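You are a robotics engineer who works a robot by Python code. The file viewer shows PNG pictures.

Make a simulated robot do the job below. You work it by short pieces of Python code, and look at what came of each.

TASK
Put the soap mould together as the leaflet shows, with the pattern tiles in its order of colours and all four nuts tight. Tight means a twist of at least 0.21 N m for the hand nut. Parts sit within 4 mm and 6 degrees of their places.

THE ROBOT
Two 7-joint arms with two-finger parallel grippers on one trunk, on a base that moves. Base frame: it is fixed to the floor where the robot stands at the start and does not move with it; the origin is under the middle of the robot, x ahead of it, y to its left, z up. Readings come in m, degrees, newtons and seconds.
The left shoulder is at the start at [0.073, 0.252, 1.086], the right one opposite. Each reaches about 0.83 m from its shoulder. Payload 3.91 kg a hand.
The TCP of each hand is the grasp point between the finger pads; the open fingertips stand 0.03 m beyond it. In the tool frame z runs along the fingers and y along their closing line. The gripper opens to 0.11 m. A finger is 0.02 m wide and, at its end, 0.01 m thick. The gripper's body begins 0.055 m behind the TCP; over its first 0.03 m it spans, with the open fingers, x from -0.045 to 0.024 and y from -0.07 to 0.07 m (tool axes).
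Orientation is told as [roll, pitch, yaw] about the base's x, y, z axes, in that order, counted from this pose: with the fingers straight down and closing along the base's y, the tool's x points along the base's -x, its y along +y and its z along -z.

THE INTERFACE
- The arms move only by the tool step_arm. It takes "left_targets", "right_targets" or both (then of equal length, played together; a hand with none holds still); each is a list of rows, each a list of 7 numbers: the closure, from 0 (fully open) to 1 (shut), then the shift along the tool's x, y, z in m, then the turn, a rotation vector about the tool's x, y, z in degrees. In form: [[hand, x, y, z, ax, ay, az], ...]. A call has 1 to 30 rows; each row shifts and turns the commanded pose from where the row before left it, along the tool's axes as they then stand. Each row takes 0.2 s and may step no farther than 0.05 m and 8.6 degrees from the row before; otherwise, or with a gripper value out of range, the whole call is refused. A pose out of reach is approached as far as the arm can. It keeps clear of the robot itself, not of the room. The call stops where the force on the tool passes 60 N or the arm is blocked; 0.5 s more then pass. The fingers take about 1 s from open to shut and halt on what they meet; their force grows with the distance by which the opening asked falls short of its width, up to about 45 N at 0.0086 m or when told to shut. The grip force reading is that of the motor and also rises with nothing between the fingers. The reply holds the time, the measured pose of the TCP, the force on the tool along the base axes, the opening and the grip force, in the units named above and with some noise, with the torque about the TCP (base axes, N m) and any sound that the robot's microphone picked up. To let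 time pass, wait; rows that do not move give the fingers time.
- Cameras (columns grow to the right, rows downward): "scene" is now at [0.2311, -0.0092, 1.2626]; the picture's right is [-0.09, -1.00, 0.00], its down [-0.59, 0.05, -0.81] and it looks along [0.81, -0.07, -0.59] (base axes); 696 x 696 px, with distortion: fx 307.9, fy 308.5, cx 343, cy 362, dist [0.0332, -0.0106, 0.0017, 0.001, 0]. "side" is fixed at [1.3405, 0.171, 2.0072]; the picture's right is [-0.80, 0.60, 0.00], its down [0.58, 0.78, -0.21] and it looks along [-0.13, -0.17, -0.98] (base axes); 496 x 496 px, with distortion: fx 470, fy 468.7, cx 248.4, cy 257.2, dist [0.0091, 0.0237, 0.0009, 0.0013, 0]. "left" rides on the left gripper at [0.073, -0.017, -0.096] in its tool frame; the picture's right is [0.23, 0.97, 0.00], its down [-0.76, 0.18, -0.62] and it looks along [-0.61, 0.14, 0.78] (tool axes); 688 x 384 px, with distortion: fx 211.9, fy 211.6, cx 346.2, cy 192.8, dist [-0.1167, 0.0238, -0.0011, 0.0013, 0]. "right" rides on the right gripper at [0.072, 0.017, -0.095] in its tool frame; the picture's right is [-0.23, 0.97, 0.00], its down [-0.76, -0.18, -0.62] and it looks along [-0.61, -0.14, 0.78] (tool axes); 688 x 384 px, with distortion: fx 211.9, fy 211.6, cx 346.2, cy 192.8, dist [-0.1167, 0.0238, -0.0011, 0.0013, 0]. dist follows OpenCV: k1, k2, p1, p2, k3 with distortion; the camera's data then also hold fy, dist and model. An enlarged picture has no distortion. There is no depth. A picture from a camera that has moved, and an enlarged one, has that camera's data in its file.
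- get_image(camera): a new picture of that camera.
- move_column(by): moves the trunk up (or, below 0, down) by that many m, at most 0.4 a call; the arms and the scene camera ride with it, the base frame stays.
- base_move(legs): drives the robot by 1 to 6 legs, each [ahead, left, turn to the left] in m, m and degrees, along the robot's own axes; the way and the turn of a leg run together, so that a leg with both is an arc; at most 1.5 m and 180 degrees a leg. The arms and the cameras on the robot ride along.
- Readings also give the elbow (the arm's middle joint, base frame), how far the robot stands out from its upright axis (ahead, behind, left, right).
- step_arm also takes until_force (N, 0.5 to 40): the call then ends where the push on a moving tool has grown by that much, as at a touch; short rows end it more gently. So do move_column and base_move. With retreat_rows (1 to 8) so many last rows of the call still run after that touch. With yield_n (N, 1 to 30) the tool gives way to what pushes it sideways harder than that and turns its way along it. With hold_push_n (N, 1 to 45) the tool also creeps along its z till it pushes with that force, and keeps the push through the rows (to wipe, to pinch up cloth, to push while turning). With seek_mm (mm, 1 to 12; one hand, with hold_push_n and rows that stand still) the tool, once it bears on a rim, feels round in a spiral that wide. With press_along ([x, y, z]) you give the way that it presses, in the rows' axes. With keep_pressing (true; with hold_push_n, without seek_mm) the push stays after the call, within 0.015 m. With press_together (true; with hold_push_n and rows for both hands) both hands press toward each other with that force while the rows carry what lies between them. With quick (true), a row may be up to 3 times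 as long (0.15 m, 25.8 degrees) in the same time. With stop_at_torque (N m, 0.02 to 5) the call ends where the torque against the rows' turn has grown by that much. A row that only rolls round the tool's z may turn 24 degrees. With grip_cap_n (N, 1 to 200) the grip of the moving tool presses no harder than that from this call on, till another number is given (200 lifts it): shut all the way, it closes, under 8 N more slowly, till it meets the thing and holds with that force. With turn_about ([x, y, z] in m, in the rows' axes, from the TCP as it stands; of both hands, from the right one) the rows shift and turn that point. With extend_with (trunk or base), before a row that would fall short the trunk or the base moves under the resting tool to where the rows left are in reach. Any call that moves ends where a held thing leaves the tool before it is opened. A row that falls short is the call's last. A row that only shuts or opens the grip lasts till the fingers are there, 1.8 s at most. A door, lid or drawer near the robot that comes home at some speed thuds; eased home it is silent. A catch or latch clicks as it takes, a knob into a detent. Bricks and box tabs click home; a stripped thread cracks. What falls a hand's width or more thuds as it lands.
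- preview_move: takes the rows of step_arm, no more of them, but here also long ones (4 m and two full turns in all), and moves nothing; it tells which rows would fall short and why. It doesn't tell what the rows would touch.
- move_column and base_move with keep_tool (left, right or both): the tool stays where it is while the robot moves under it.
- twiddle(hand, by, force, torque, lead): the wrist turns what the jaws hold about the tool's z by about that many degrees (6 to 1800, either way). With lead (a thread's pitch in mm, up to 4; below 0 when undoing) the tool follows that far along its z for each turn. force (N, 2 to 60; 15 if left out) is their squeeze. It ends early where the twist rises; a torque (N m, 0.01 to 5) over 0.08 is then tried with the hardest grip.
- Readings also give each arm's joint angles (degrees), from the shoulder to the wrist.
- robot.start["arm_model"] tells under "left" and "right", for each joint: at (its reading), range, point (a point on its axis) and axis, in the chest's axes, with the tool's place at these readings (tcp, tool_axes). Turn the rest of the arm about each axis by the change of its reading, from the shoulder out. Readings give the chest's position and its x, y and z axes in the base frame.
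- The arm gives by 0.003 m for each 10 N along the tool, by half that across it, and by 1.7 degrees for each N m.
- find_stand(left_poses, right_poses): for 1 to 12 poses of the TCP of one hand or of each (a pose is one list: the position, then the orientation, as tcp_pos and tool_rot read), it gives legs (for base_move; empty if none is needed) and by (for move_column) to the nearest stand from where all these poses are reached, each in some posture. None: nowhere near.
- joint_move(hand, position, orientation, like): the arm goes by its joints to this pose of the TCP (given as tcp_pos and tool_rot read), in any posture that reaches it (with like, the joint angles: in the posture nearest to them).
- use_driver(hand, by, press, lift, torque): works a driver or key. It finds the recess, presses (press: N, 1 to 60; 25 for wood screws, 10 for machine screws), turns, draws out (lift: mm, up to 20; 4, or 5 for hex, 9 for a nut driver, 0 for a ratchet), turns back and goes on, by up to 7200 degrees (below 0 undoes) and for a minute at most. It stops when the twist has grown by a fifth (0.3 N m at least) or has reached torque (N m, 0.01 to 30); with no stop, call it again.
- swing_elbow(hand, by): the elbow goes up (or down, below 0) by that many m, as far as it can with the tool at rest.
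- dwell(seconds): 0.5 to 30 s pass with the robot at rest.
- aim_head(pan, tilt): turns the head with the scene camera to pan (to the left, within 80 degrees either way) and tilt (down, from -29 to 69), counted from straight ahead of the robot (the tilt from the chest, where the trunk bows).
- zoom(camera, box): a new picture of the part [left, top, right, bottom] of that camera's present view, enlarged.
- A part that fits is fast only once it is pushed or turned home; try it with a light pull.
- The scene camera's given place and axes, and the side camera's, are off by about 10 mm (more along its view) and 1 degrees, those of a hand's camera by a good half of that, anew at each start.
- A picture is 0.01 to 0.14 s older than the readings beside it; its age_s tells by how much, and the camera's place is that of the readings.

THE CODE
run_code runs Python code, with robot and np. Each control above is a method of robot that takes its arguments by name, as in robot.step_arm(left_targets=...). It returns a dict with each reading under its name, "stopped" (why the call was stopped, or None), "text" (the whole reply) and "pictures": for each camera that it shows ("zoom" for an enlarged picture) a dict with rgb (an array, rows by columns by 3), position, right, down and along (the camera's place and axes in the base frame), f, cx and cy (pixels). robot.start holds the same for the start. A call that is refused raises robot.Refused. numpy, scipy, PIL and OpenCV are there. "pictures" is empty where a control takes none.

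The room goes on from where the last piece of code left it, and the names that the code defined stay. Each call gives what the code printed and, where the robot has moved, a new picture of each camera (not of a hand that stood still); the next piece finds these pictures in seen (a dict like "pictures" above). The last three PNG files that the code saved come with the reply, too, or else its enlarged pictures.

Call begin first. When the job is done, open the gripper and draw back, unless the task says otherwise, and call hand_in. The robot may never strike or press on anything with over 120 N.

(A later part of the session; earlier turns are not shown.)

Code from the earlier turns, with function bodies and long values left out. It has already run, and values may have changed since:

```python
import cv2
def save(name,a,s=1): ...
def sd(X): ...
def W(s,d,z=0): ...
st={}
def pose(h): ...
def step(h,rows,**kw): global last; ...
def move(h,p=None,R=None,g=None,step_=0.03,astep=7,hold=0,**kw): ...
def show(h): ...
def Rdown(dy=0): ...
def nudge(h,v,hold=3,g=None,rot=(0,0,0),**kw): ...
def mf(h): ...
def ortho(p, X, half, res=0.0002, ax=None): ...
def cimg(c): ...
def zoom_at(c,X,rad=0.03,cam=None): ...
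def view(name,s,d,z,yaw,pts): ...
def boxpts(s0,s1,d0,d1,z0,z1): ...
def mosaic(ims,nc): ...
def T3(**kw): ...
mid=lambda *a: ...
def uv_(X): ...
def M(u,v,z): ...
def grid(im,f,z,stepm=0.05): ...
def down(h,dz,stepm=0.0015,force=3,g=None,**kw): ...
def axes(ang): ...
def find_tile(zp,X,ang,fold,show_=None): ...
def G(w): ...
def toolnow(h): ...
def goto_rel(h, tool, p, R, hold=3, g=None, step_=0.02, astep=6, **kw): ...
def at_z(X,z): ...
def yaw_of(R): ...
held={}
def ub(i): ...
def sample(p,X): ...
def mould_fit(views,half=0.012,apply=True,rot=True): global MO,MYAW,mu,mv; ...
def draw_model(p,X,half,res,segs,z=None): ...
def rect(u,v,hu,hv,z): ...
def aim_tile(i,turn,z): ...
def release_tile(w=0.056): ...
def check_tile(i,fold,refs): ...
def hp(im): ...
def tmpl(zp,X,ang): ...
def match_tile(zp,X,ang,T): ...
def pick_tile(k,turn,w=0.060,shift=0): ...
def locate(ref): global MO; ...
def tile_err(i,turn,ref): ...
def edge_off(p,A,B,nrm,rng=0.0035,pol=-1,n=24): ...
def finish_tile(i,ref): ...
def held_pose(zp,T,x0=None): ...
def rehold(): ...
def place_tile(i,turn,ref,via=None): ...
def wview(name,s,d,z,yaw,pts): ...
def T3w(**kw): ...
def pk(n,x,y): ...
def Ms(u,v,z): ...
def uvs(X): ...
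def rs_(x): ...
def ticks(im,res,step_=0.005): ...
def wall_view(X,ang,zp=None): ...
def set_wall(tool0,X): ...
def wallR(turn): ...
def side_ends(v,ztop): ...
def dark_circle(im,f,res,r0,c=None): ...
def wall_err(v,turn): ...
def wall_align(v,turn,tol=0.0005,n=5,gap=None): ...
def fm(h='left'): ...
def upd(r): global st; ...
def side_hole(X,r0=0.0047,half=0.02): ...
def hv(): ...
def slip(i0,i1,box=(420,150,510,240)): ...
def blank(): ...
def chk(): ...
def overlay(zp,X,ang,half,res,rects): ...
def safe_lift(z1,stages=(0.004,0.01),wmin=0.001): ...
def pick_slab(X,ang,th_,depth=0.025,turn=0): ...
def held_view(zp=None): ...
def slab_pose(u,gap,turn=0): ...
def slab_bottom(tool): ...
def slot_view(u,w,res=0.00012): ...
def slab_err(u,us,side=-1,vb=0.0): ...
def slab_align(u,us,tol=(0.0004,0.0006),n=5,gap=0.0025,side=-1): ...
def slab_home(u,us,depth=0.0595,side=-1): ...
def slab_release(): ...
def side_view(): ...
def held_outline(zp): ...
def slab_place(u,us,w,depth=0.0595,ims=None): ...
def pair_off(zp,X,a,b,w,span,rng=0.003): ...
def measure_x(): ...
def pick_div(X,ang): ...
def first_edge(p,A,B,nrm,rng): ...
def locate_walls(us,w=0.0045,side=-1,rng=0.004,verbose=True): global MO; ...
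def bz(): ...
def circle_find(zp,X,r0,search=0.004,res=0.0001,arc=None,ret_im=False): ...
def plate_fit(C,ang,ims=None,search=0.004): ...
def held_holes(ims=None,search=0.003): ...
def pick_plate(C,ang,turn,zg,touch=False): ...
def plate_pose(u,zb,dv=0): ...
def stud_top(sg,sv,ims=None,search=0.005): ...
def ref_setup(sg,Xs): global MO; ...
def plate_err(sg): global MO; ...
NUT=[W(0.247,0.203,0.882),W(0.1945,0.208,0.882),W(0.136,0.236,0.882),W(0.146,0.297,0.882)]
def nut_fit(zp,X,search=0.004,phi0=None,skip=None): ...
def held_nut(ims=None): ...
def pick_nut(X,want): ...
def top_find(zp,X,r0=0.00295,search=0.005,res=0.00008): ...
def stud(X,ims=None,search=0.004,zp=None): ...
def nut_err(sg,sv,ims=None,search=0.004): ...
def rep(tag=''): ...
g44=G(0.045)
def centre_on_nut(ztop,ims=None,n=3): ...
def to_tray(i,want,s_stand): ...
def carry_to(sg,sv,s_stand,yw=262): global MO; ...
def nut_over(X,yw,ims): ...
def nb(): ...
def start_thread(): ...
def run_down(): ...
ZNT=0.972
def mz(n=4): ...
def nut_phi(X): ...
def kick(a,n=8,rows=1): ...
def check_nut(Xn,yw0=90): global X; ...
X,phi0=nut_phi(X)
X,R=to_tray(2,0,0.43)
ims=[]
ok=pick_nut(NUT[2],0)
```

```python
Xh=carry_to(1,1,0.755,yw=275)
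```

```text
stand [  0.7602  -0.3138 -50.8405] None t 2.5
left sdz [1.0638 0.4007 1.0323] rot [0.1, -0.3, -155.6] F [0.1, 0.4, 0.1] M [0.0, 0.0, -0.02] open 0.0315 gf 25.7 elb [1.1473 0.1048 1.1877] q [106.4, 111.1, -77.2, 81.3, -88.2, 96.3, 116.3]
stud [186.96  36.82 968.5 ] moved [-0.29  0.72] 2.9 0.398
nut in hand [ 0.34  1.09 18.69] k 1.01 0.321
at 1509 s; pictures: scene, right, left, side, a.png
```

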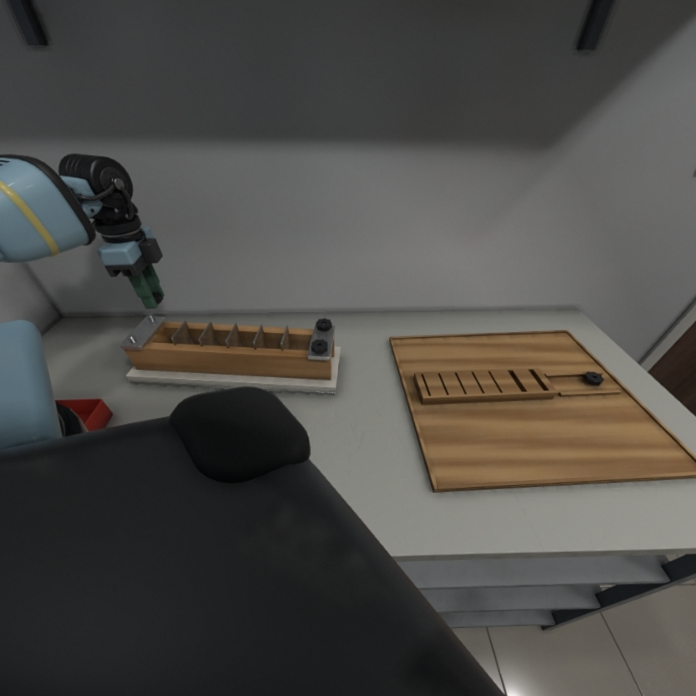

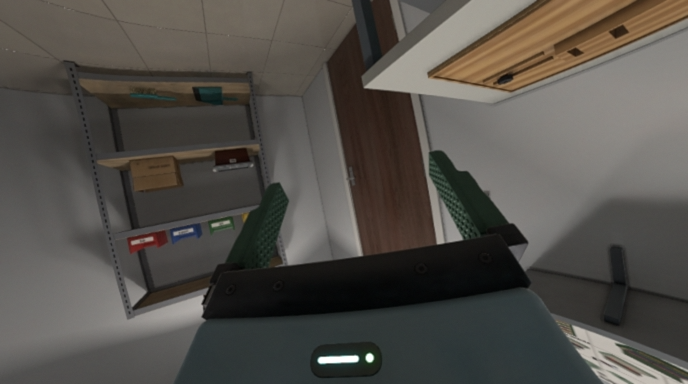

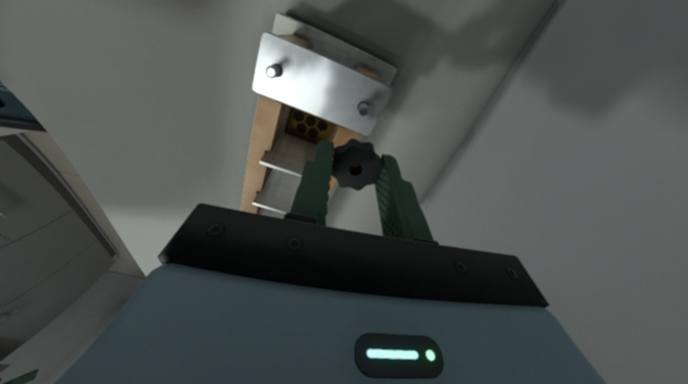

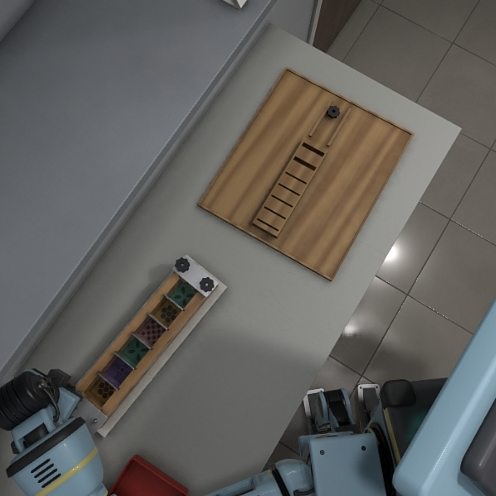

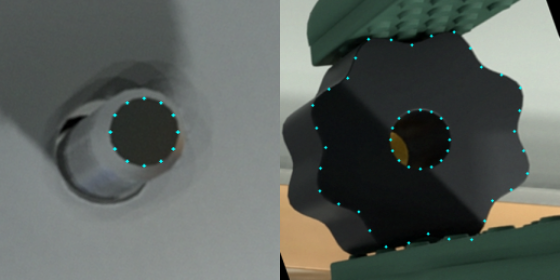

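```python
ims=[]; Xs=nut_over(Xh,298,ims)
hit=down('left',0.018,0.0008,2.5); nudge('left',[0,0,0],hold=3); rep('touch'); print(hit,'nut bottom',nb())
held_nut(ims); ims[-1]=cv2.resize(ims[-1],(280,280)); save('a.png',mosaic(ims,2))
z=zoom_at('scene',pose('left')[0]+[0,0,-0.03],0.04); save('b.png',z['rgb'])
```

```text
stud [187.04  36.11 968.5 ] moved [ 0.08 -0.71] 2.95 0.344
  stud in tool [26.65  0.2  39.78] tilt [-0.15  0.16 -0.27]
  left over [-0.83  0.87 -3.56]
STOP: stopped in row 9 (left hand): the force on the tool changed by as much as was asked; the commanded pose now lies on the row's line, as far along as the tool got
touch z 1.0021 yaw -62.2 j7 136.0 F,M (array([-0.1, -0.3, -0.1]), array([0.03, 0.01, 0.01])) open 0.0315 25.5
True nut bottom 0.9694
nut in hand [ 0.43  1.14 18.69] k 1.01 0.325
at 1517 s; pictures: scene, left, side, a.png, b.png
```

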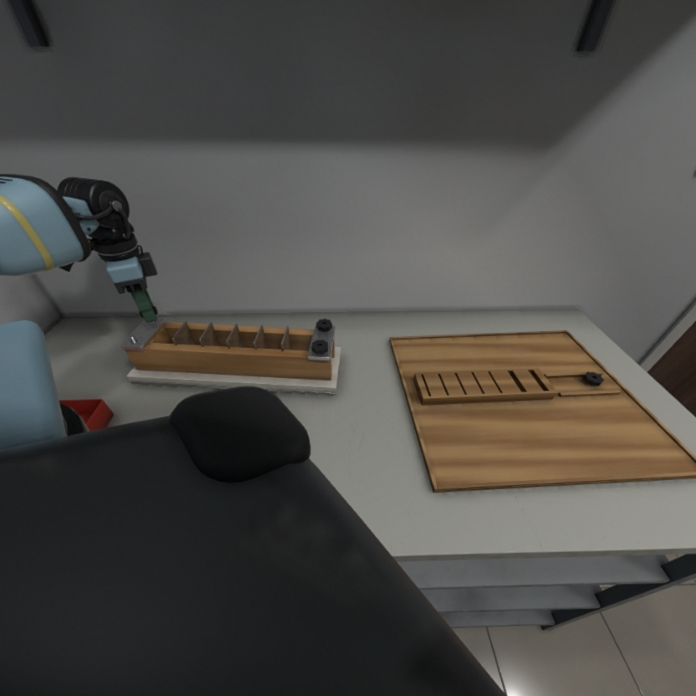

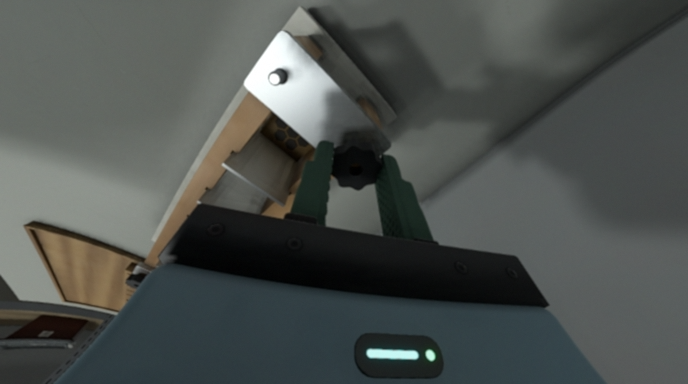

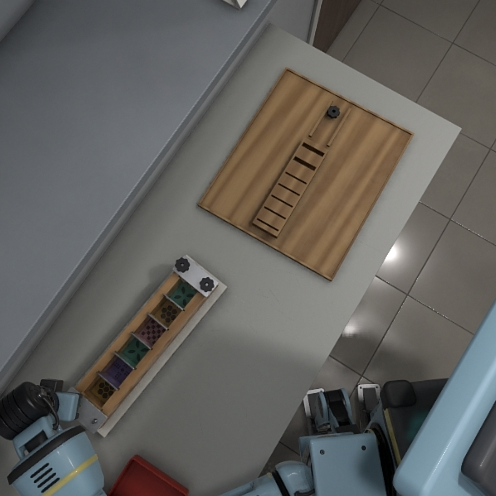

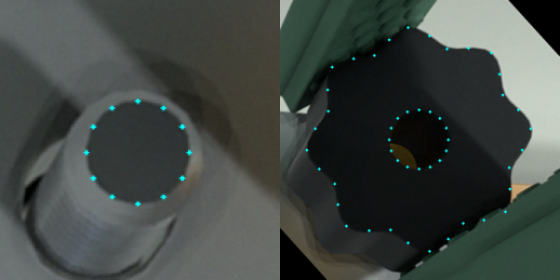

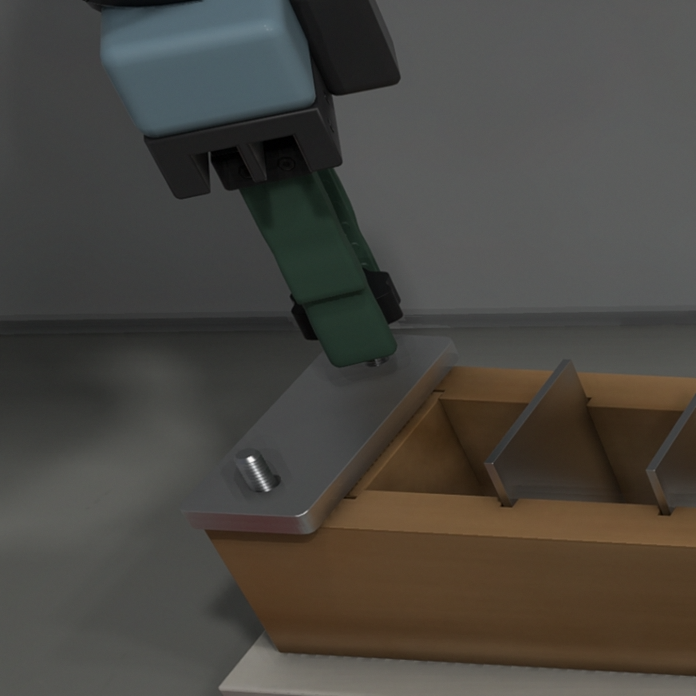

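```python
e=nut_err(1,1)
r=step('left',[[1,0,0,0,0,0,0]]*8,hold_push_n=5,seek_mm=2); rep('seek'); print('nut bottom',nb()); e=nut_err(1,1); held_nut()
z=zoom_at('scene',pose('left')[0]+[0,0,-0.03],0.04); save('b.png',z['rgb'])
```

```text
stud [185.81 -35.31 968.5 ] moved [ 1.76 -0.2 ] 3.08 0.481
  stud - nut (u,v,z) mm [ 1.73  0.19 -1.44] tilt [0.15 0.01]
STOP: stopped in row 8 (left hand): it sank and bears again, or is held from two sides; the commanded pose is now the measured one
seek z 0.9941 yaw -62.0 j7 136.0 F,M (array([1. , 0.8, 3.3]), array([-0.02,  0.06, -0.01])) open 0.0315 25.1
nut bottom 0.9614
stud [186.6  -35.59 968.5 ] moved [ 0.27 -2.37] 3.12 0.51
  stud - nut (u,v,z) mm [ 0.45 -1.64  7.4 ] tilt [ 0.56 -0.09]
nut in hand [ 0.53  1.1  18.69] k 1.01 0.304
at 1521 s; pictures: scene, left, side, b.png
```

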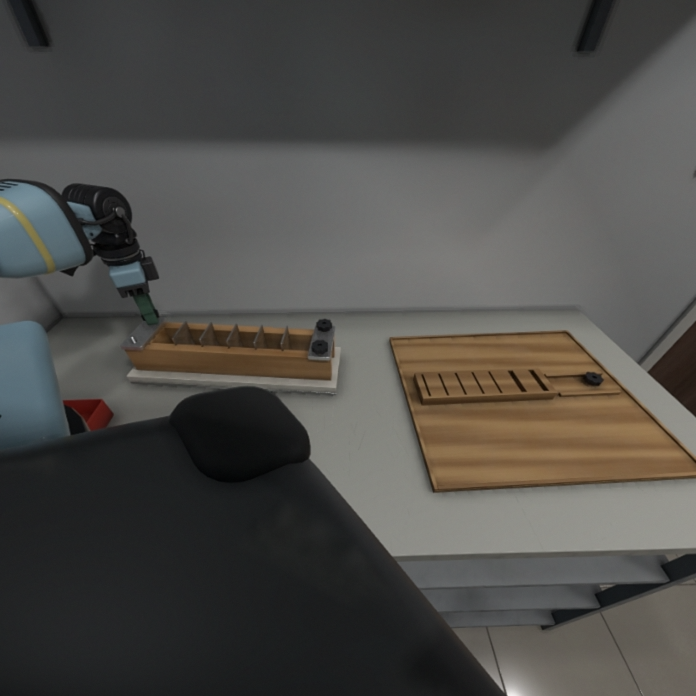

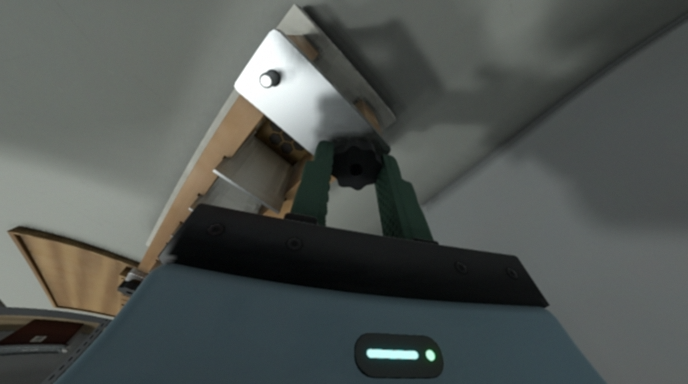

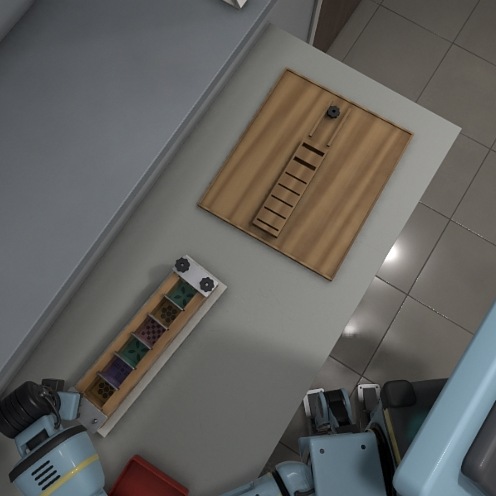

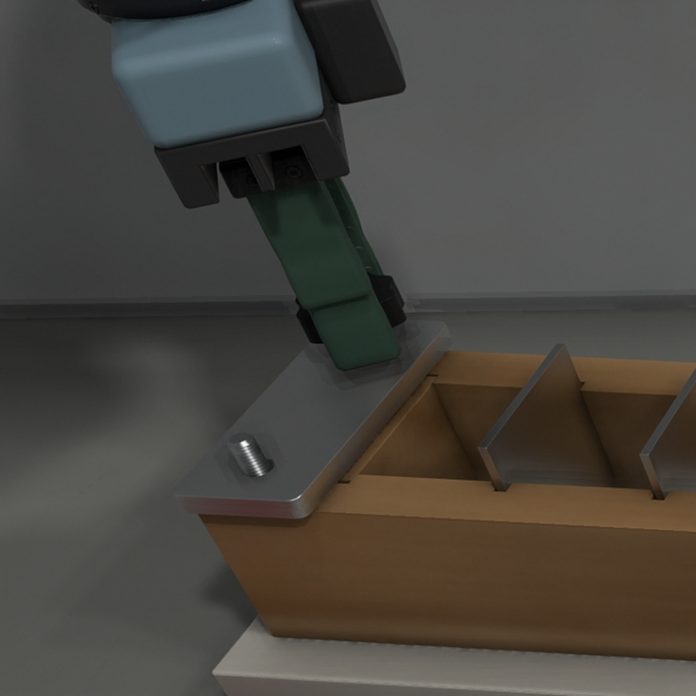

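```python
ok=start_thread(); print(ok,nb()); assert ok
nudge('left',[0,0,-0.0006],hold=2)
zt=pose('left')[0][2]+held['top']+0.0013; ims=[]
def regrip(back,cap=25):
    step('left',[[g44,0,0,0,0,0,0]]*3)
    nudge('left',[0,0,0.9925-pose('left')[0][2]],hold=1)
    n=int(round(back/22.5)); step('left',[[g44,0,0,0,0,0,-22.5]]*n+[[g44,0,0,0,0,0,0]]*3)
    X=centre_on_nut(zt,ims)
    step('left',[[1,0,0,0,0,0,0]]*3,grip_cap_n=cap); step('left',[[1,0,0,0,0,0,0]]*2); rep('gripped'); return X
def stroke(n=4,a=67.5):
    global zt
    for i in range(n):
        F=mf('left'); p_,R_=pose('left'); ease=R_.T@(F*[0.00013,0.00013,0.0002]); dz=0.00125*a/6/360
        r=step('left',[[1,float(ease[0]),float(ease[1]),float(ease[2])+dz,0,0,a/6]]+[[1,0,0,dz,0,0,a/6]]*5+[[1,0,0,0,0,0,0]]*2,stop_at_torque=0.12,turn_about=[0.0003,0.0002,0]); rep(i); zt-=dz*6
        if r['stopped'] or np.hypot(*mf('left')[:2])>8: return False
    return True
for j in range(2):
    X=regrip(270)
    if not stroke(): break
save('a.png',mosaic(ims,2))
```

```text
0 z 0.9928 yaw -134.4 j7 63.6 F,M (array([-1.6, -2.4,  3.5]), array([-0.03, -0.16,  0.02])) open 0.0315 25.1
1 z 0.9935 yaw 153.6 j7 -8.9 F,M (array([-0.8, -4.5,  2.6]), array([ 0.21, -0.05,  0.03])) open 0.0314 25.3
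2 z 0.9927 yaw 81.7 j7 -80.6 F,M (array([ 1.9, -2. ,  2.4]), array([-0.05, -0.02, -0.02])) open 0.0314 24.8
3 z 0.9914 yaw 9.4 j7 -153.1 F,M (array([3.2, 2.5, 3. ]), array([-0.16, -0.02,  0.03])) open 0.0314 24.9
pull z 0.9914 yaw 9.4 j7 -153.2 F,M (array([1.4, 2.5, 2.6]), array([-0.07, -0.03, -0.02])) open 0.0314 25.5
pull z 0.9915 yaw 9.5 j7 -153.0 F,M (array([0.8, 2.7, 0.3]), array([-0.05,  0.12,  0.  ])) open 0.0314 24.8
pull z 0.9915 yaw 9.6 j7 -152.8 F,M (array([ 2.5,  2.5, -1.6]), array([-0.03,  0.21, -0.01])) open 0.0314 25.1
pull z 0.9915 yaw 9.6 j7 -152.7 F,M (array([ 2.3,  2.8, -3.8]), array([-0.07,  0.17,  0.05])) open 0.0315 24.8
 z 0.9915 yaw 9.6 j7 -152.7 F,M (array([ 2.4,  2.7, -1.7]), array([-0.03,  0.23,  0.06])) open 0.0315 24.3
True 0.9588
  nut in tool [ 0.2   0.48 19.1 ] k 1.01 s 0.326 dphi -2.7 tilt [0.08 0.4 ]
  nut in tool [ 0.12  0.51 19.25] k 1.01 s 0.326 dphi -0.2 tilt [0.13 0.43]
  nut in tool [ 0.37  0.57 18.32] k 1.01 s 0.332 dphi 0.2 tilt [-0.01 -0.27]
gripped z 0.9926 yaw -83.2 j7 111.8 F,M (array([-0.4, -0.3,  0.2]), array([0.01, 0.03, 0.  ])) open 0.0314 21.9
0 z 0.9925 yaw -150.8 j7 44.9 F,M (array([-0.1, -2.6,  0.4]), array([ 0.02,  0.03, -0.04])) open 0.0314 21.5
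1 z 0.9927 yaw 141.8 j7 -21.9 F,M (array([-0.7, -0.9, -0. ]), array([-0.09,  0.01, -0.03])) open 0.0314 21.9
2 z 0.9925 yaw 74.2 j7 -89.0 F,M (array([ 1.8, -1.9, -3.5]), array([-0.  , -0.02, -0.01])) open 0.0314 21.8
3 z 0.9923 yaw 6.8 j7 -156.1 F,M (array([ 2.8,  1.6, -0.6]), array([ 0.01, -0.04, -0.01])) open 0.0314 21.4
  nut in tool [ 0.15  1.44 19.84] k 1.01 s 0.328 dphi -0.4 tilt [-0.05 -0.21]
  nut in tool [ 0.34  1.33 19.58] k 1.01 s 0.328 dphi -0.3 tilt [-0.05 -0.22]
  nut in tool [-0.07  0.55 20.56] k 1.01 s 0.323 dphi -0.3 tilt [-0.18  0.17]
gripped z 0.9944 yaw -83.6 j7 111.7 F,M (array([-0.4, -3.3,  0.3]), array([-0.1 , -0.03,  0.02])) open 0.0316 21.3
0 z 0.9932 yaw -151.5 j7 44.6 F,M (array([-0.5, -3.4, -0.1]), array([-0.02, -0.05,  0.01])) open 0.0316 21.9
1 z 0.9932 yaw 141.1 j7 -22.7 F,M (array([ 0. , -3. ,  0.2]), array([-0.04, -0.04,  0.02])) open 0.0316 21.7
2 z 0.9929 yaw 73.8 j7 -89.7 F,M (array([ 0.2,  0.2, -0.1]), array([ 0.02, -0.03,  0.01])) open 0.0316 21.5
3 z 0.9929 yaw 6.2 j7 -156.8 F,M (array([-0.1, -0.2,  0.1]), array([0.  , 0.03, 0.02])) open 0.0316 21.6
at 1568 s; pictures: scene, left, side, a.png
```

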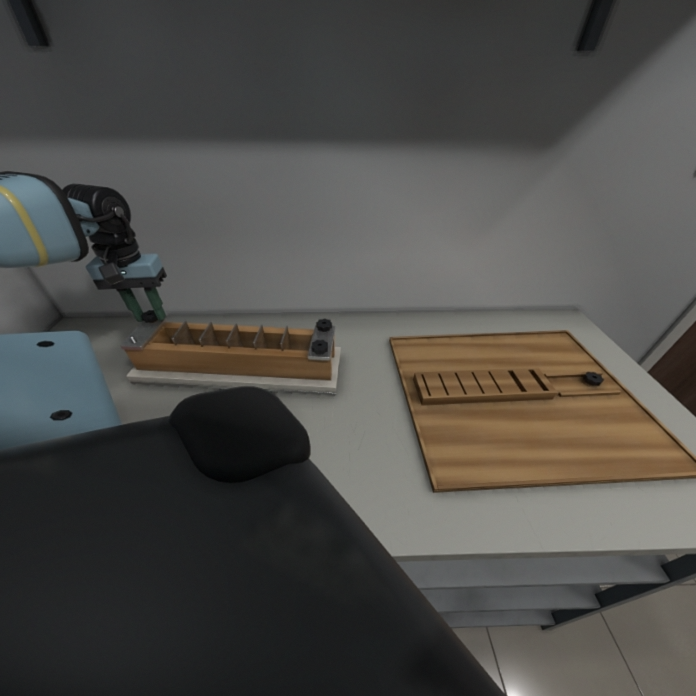

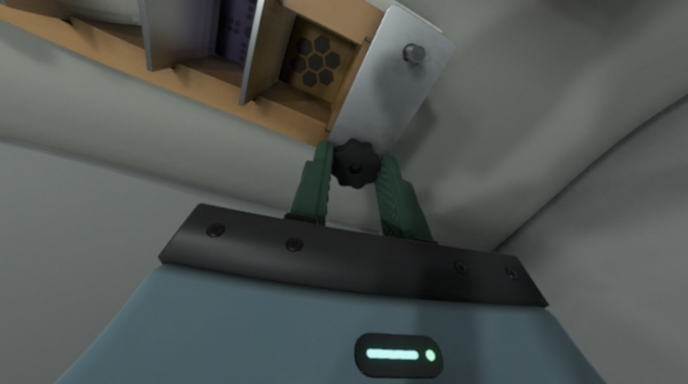

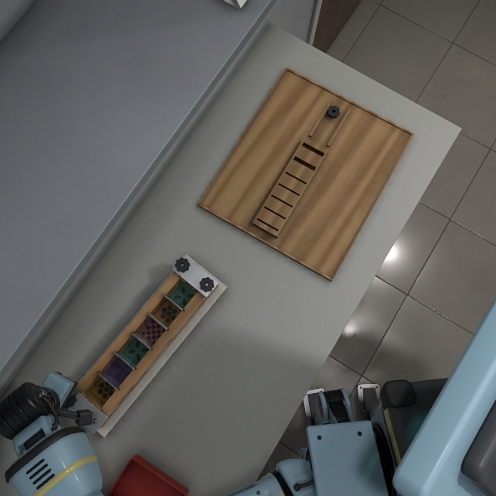

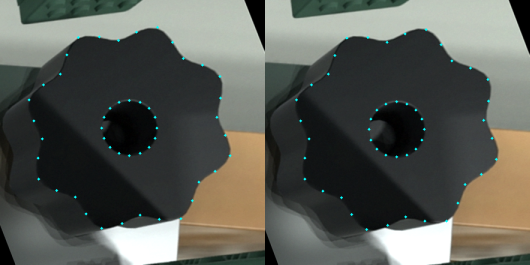

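```python
ims=[]; X=regrip(270,cap=200)
def tighten(goal=0.33,maxdeg=275):
    tot=0; m=0; log=[]
    while tot<maxdeg and st['left_joint angles'][6]>-158:
        a=10 if m<0.07 else 5
        F=mf('left'); p_,R_=pose('left'); ease=R_.T@(F*[0.00005,0.00005,0.00005])
        t0=st['clock']; step('left',[[1,float(ease[0]),float(ease[1]),float(ease[2])+0.00125*a/360,0,0,a]]); tot+=a; m=st['left_moment'][2]; dt=st['clock']-t0
        if m>0.07:
            step('left',[[1,0,0,0,0,0,0]]*10); rest=mz(3); ph=nut_phi(X)[1]; yw=yaw_of(toolnow('left')[1])
            print(tot,'at once',m,'dt',round(dt,2),'rest',round(rest,3),'lag',round((ph+22.5-yw+22.5)%45-22.5,1),st['left_opening'],fm()[0])
        else: log.append((tot,m))
        if m>=goal: break
    print(log); return m
X=at_z(X,ZNT); m=tighten(); blank()
```

```text
nut in tool [-0.14  0.96 19.79] k 1.01 s 0.327 dphi -0.2 tilt [0.29 0.31]
  nut in tool [ 0.26 -0.18 19.32] k 1.01 s 0.33 dphi -0.6 tilt [-0.16  0.15]
  nut in tool [-0.25  1.02 20.72] k 1.01 s 0.327 dphi -0.1 tilt [-0.07 -0.35]
gripped z 0.9923 yaw -84.3 j7 110.6 F,M (array([-0.1,  0.2,  0. ]), array([ 0.  ,  0.  , -0.01])) open 0.0313 45.3
235 at once 0.14 dt 0.6 rest 0.017 lag 0.6 0.0313 [0.1 0.1 0.2]
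240 at once 0.14 dt 0.6 rest 0.047 lag 0.3 0.0313 [-0.4 -0.1  0. ]
245 at once 0.13 dt 0.6 rest 0.047 lag 0.7 0.0313 [ 0.2 -0.1 -0.1]
250 at once 0.11 dt 0.6 rest 0.043 lag -0.3 0.0313 [-0.2 -0.6 -0.1]
255 at once 0.2 dt 0.6 rest 0.05 lag -0.1 0.0313 [-0.4  0.  -0.1]
260 at once 0.13 dt 0.6 rest 0.053 lag -0.2 0.0313 [ 0.2 -0.   0. ]
265 at once 0.16 dt 0.6 rest 0.08 lag 0.6 0.0313 [ 0.4  0.7 -0.3]
270 at once 0.21 dt 0.7 rest 0.057 lag 0.8 0.0313 [-0.3  0.   0.1]
275 at once 0.26 dt 0.6 rest 0.08 lag -1.1 0.0313 [-2.5  0.1  0.2]
[(10, 0.06), (20, 0.0), (30, 0.02), (40, 0.06), (50, 0.04), (60, 0.03), (70, 0.03), (80, 0.04), (90, -0.01), (100, 0.02), (110, 0.06), (120, 0.05), (130, 0.02), (140, 0.03), (150, 0.02), (160, 0.02), (170, 0.01), (180, 0.01), (190, -0.04), (200, 0.02), (210, 0.02), (220, 0.05), (230, 0.07)]
at 1622 s; pictures: scene, left, side, z.png
```

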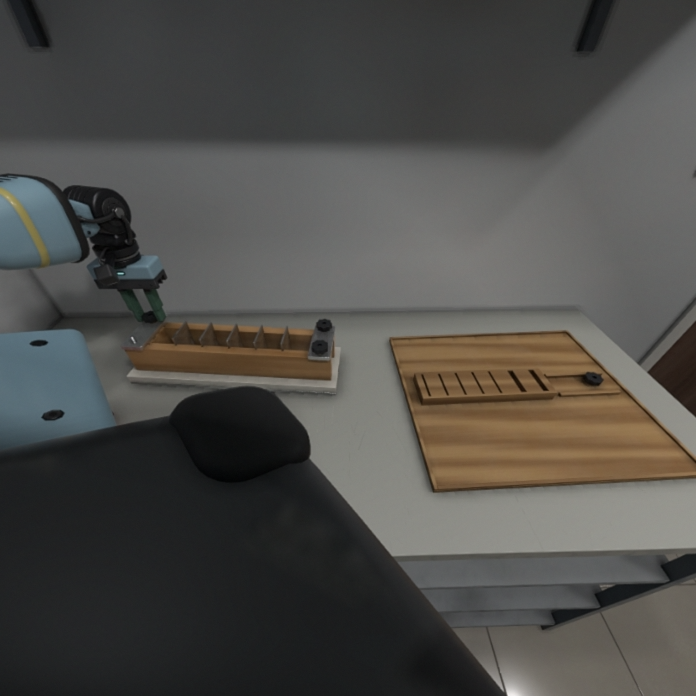

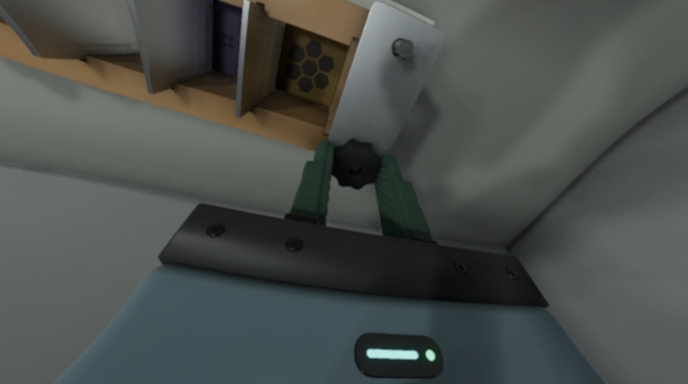

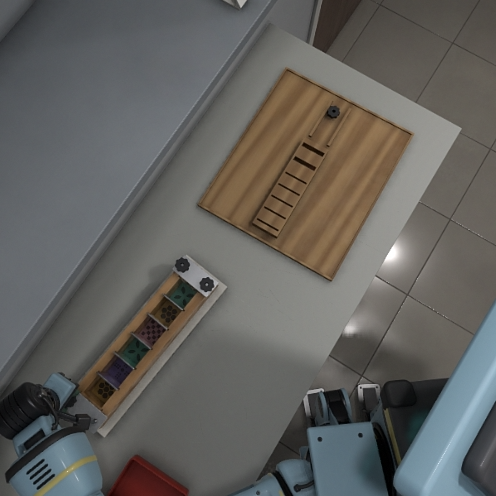

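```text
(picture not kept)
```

```python
zt=ZNT; ims=[]; X=regrip(135,cap=200); X=at_z(X,ZNT)
def tighten2(n):
    for i in range(n):
        t0=st['clock']; step('left',[[1,0,0,0.00002,0,0,5]]); m=st['left_moment'][2]; dt=st['clock']-t0
        step('left',[[1,0,0,0,0,0,0]]*10); rest=mz(4); ph=nut_phi(X)[1]; yw=yaw_of(toolnow('left')[1])
        print(5*(i+1),'at once',m,'dt',round(dt,2),'rest',round(rest,3),'lag',round((ph+22.5-yw+22.5)%45-22.5,1),st['left_opening'],fm()[0])
tighten2(7); blank()
```

```text
nut in tool [ 0.14  0.94 19.19] k 1 s 0.293 dphi 0.5 tilt [ 0.06 -0.16]
gripped z 0.9916 yaw 135.5 j7 -28.2 F,M (array([-1. , -0.8,  0.1]), array([-0.02, -0.01,  0.01])) open 0.0315 45.1
5 at once 0.19 dt 0.6 rest 0.098 lag 0.5 0.0315 [-2.7 -0.4  0.3]
10 at once 0.27 dt 0.5 rest 0.068 lag 0.6 0.0315 [-0.  -0.3  0.1]
15 at once 0.2 dt 0.6 rest 0.092 lag 0.6 0.0315 [-0.2  2.9  0.1]
20 at once 0.18 dt 1.0 rest 0.062 lag 0.3 0.0315 [-0.7 -1.7 -3.5]
25 at once 0.24 dt 0.8 rest 0.098 lag 1.5 0.0314 [-0.9 -1.1 -2.9]
30 at once 0.26 dt 0.7 rest 0.035 lag 5.2 0.0308 [ 1.3  2.8 -2.9]
35 at once 0.3 dt 0.6 rest 0.083 lag 6.3 0.031 [ 2.6 -1.4 -2.3]
at 1654 s; pictures: scene, left, side, z.png
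```

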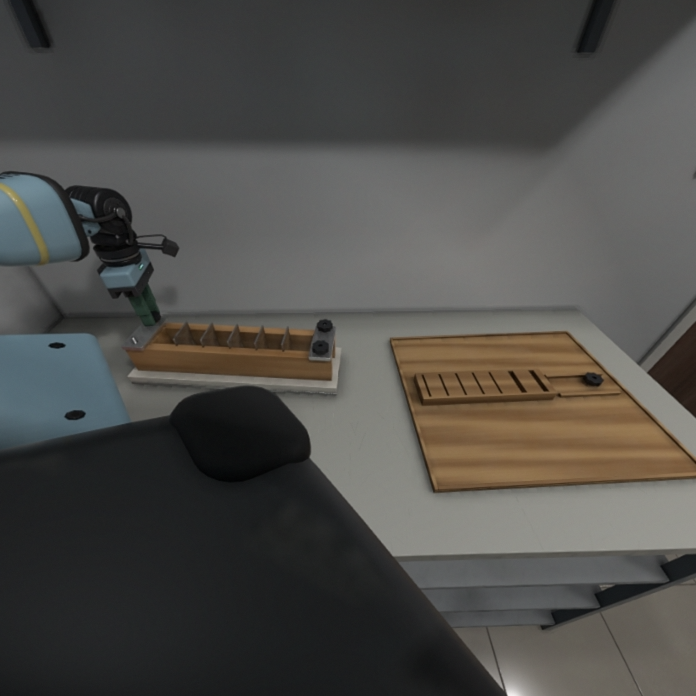

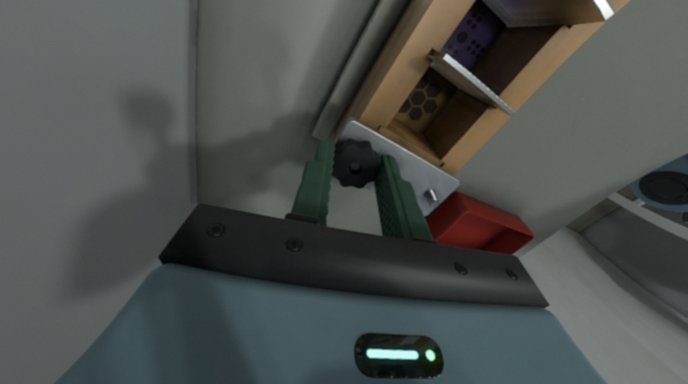

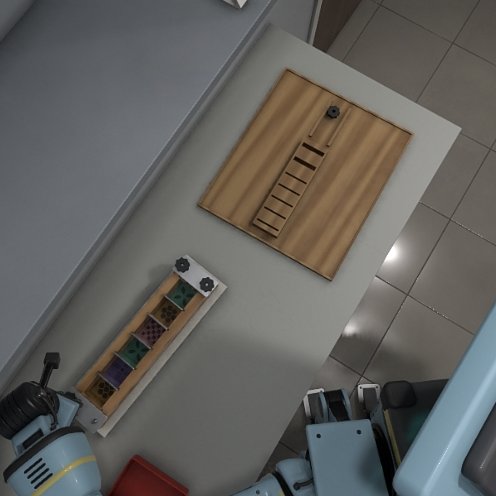

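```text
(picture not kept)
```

```python
step('left',[[g44,0,0,0,0,0,0]]*3); X=centre_on_nut(ZNT); X,phi0=nut_phi(X)
r=robot.twiddle(hand='left',by=40,force=45,torque=0.35,lead=1.25); upd(r); print(r['stopped'],r['fingers rolled'],r['strokes']); show('left')
X,phi1=nut_phi(X); print('nut turned',(phi0-phi1)%45,uv_(X)); Xn3=X.copy(); blank()
```

```text
nut in tool [ 0.65  0.02 20.43] k 1 s 0.304 dphi 6.3 tilt [ 0.03 -0.11]
  nut in tool [ 0.29  0.85 20.31] k 1 s 0.3 dphi -0.2 tilt [-0.06 -0.1 ]
the twist at the wrist rose to the torque asked for 1.0 2
left sdz [1.0873 0.3996 0.9925] rot [0.0, 0.2, 23.3] F [-0.1, 0.0, -0.5] M [0.01, -0.01, 0.01] open 0.0489 gf 0.0 elb [1.1456 0.0983 1.2247] q [87.7, 113.6, -77.5, 79.2, -77.9, 81.2, -69.7]
nut turned 7.5 [0.1851 0.0363 0.972 ]
at 1667 s; pictures: scene, left, side, z.png
```

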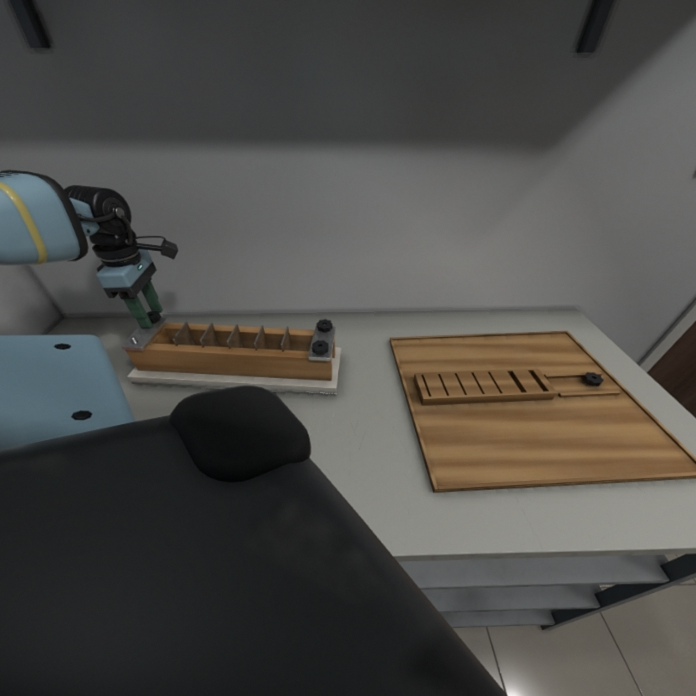

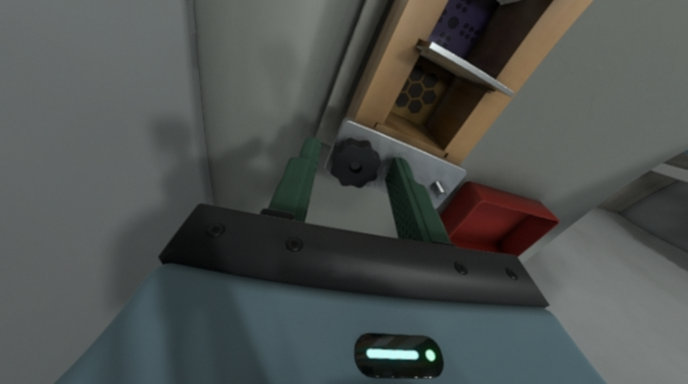

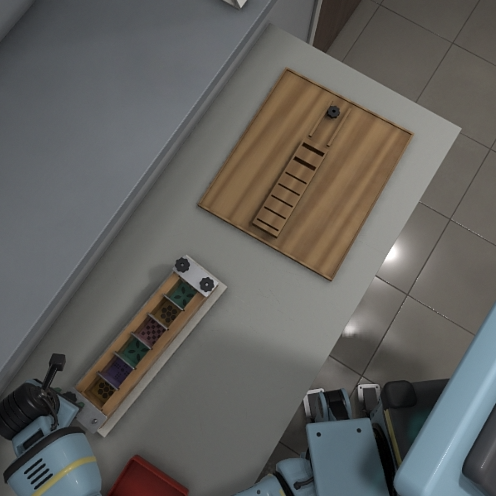

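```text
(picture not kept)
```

```python
step('left',[[G(0.06),0,0,0,0,0,0]]*2)
move('left',at_z(pose('left')[0],1.05),step_=0.015,hold=1)
r=robot.swing_elbow(hand='left',by=-0.04); upd(r); show('left')
move('left',W(0.75,0.30,1.06),Rdown(45),step_=0.03,hold=0)
X,R=to_tray(3,0,0.43)
move('left',at_z(X,1.04),Rdown(90),g=G(0.07),step_=0.03,hold=1); move('left',at_z(X,0.945),Rdown(90),step_=0.015,hold=3); show('left')
zp90=zoom_at('left',X,0.04); im1,f=ortho(zp90,at_z(X,0.873),0.04,0.00016)
move('left',at_z(X,0.94),R,step_=0.015,hold=3); show('left')
zp0=zoom_at('left',X,0.04); im2,f=ortho(zp0,at_z(X,0.873),0.04,0.00016)
save('a.png',mosaic([np.clip(im1*1.5,0,255).astype(np.uint8),np.clip(im2*1.5,0,255).astype(np.uint8)],2)); print(sd(X),sd(f(0,0)),sd(f(499,499)))
```

```text
left sdz [1.087  0.3999 1.0501] rot [0.0, 0.2, 23.3] F [0.3, 0.2, -0.1] M [0.03, -0.03, 0.01] open 0.0598 gf 0.1 elb [1.151  0.1024 1.1873] q [107.9, 111.7, -75.9, 78.2, -89.9, 99.6, -68.7]
stand [  0.4327  -0.3098 -50.9405] None t 2.5
every row is in reach
left sdz [0.146  0.2977 0.9443] rot [-0.4, 0.1, 19.7] F [1.1, -0.4, -0.5] M [-0.02, 0.0, -0.02] open 0.0698 gf 0.1 elb [0.4479 0.2349 1.1212] q [100.7, 38.0, -74.7, 73.1, -102.0, 94.0, -5.7]
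left sdz [0.1473 0.2957 0.9384] rot [-0.1, 0.0, -70.3] F [-0.1, -0.3, -1.2] M [-0.01, 0.0, 0.02] open 0.0698 gf 0.1 elb [0.4513 0.2382 1.1217] q [102.3, 38.4, -78.3, 72.7, -99.6, 91.9, -95.8]
[0.1468 0.2978 0.882 ] [0.1867 0.3378 0.873 ] [0.1069 0.258  0.873 ]
at 1685 s; pictures: scene, right, left, side, a.png
```

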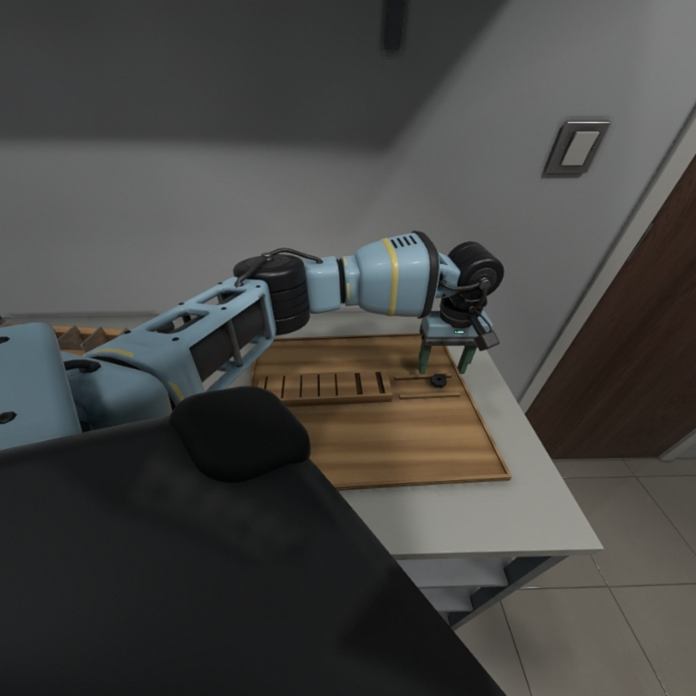

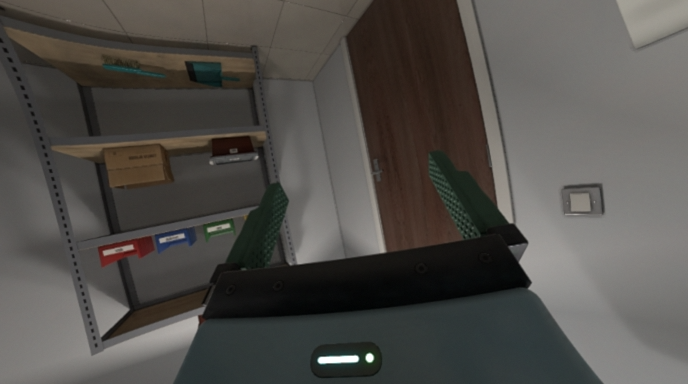

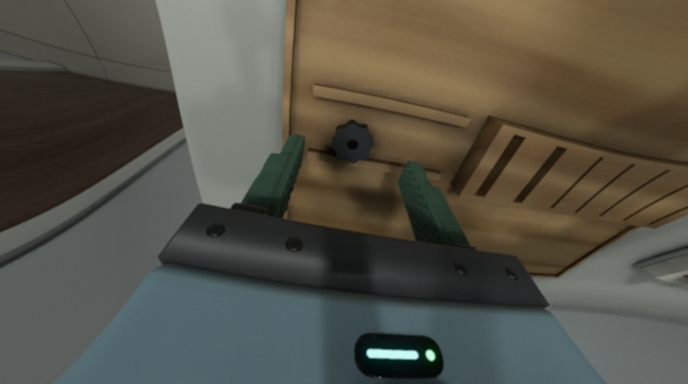

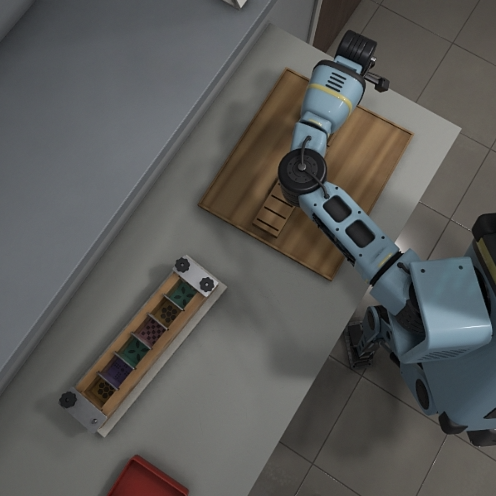

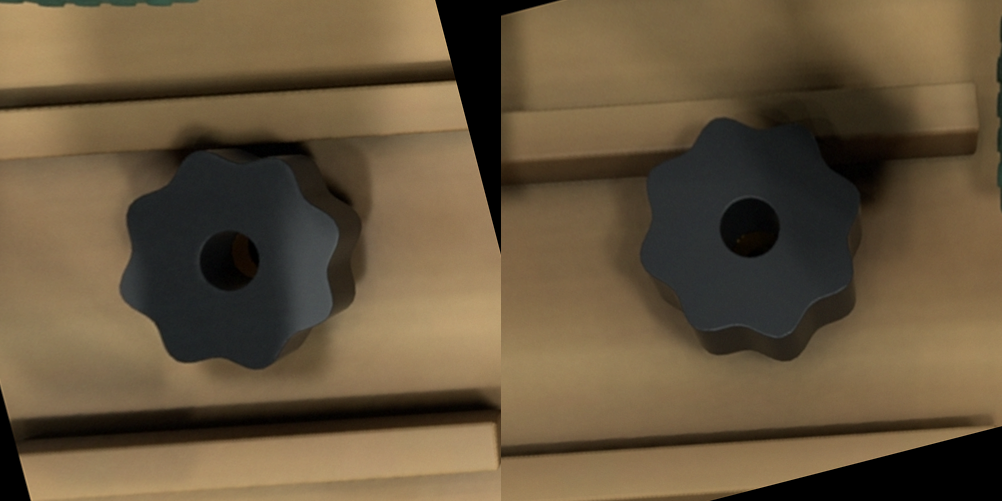

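```python
ok=pick_nut(NUT[3],0); print(ok); show('left')
```

```text
nut [0.1458 0.2972 0.882 ] 17.0 1.01 0.341 yaw -5.5
  off [ 0.47 -0.26  0.  ] 0.341
  off [ 0.37 -0.25  0.  ] 0.343
  x off -0.83 0.9014 0.332
  x off -0.81 0.9014 0.334
  x off 0.1 0.9016 0.329
grip 0.0316 25.8 [ 0.09  0.2  -0.06]
{'top': np.float64(-0.019525783913208805), 'tilt': np.float64(-0.010089676442928073), 'x': 0.00035263292577235734, 'y': 0.0005, 'h': 0.014000000000000012}
nut in hand [ 0.34  1.18 19.53] k 1.01 0.317
 lift 0.9061 [ 0.13 -0.35 -0.23] 0.0316
 lift 0.9165 [-0.31 -0.01 -0.26] 0.0316
nut in hand [ 0.42  1.17 19.53] k 1.01 0.319
True
left sdz [0.1463 0.299  0.9235] rot [0.0, 0.0, -75.9] F [-0.2, 0.4, 0.1] M [0.02, 0.02, 0.02] open 0.0316 gf 26.0 elb [0.4483 0.2371 1.1178] q [101.2, 37.9, -78.9, 71.5, -100.2, 90.4, -101.9]
at 1697 s; pictures: scene, left, side, a.png
```

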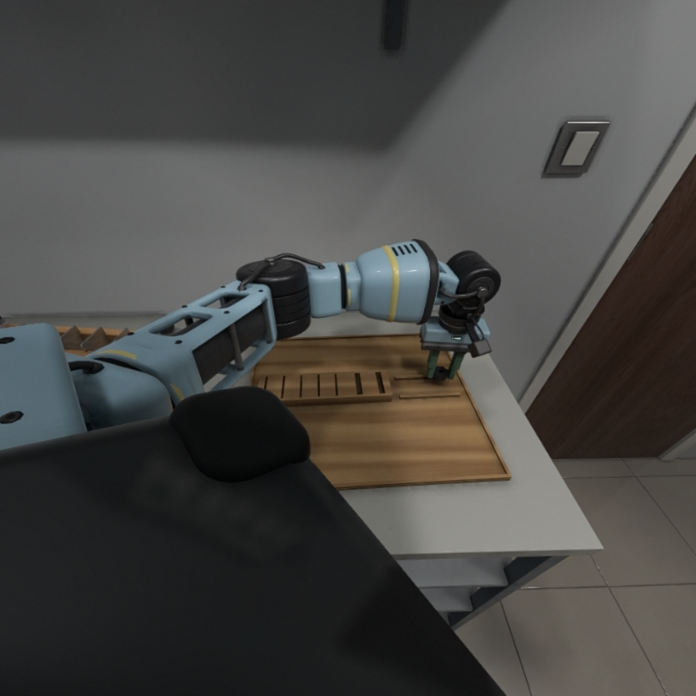

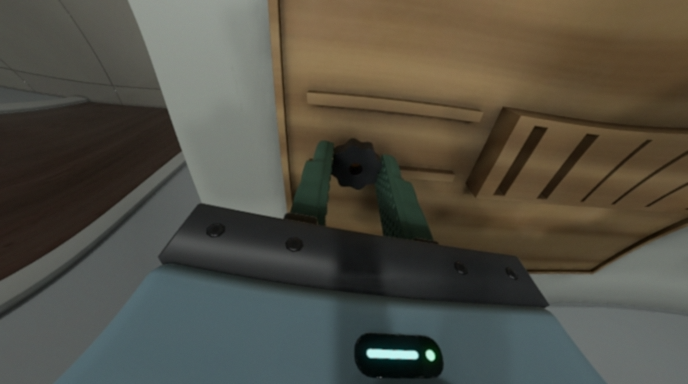

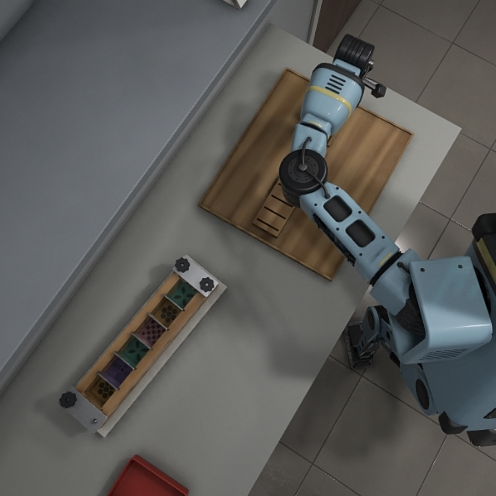

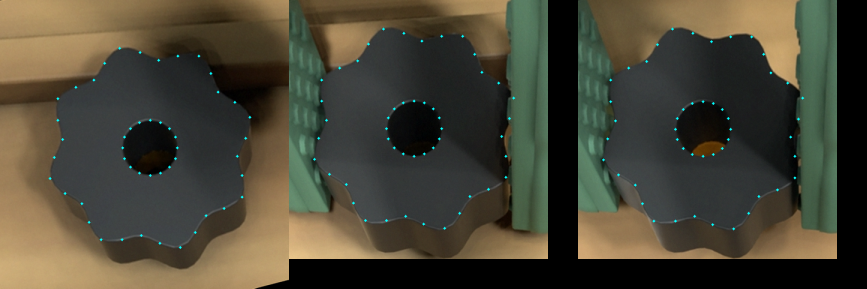

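```python
Xh=carry_to(1,-1,0.752,yw=288)
```

```text
stand [  0.7497  -0.3062 -50.2405] None t 2.5
left sdz [1.0719 0.3355 1.0337] rot [-0.1, 0.1, -142.4] F [0.0, -0.5, 0.2] M [0.01, -0.03, -0.02] open 0.0316 gf 26.3 elb [1.1717 0.0446 1.2226] q [97.4, 124.8, -76.5, 98.0, -81.1, 89.3, 132.7]
stud [187.38 -34.65 968.5 ] moved [0.13 1.45] 2.95 0.297
nut in hand [ 0.34  1.15 19.53] k 1.01 0.32
at 1714 s; pictures: scene, right, left, side, a.png
```

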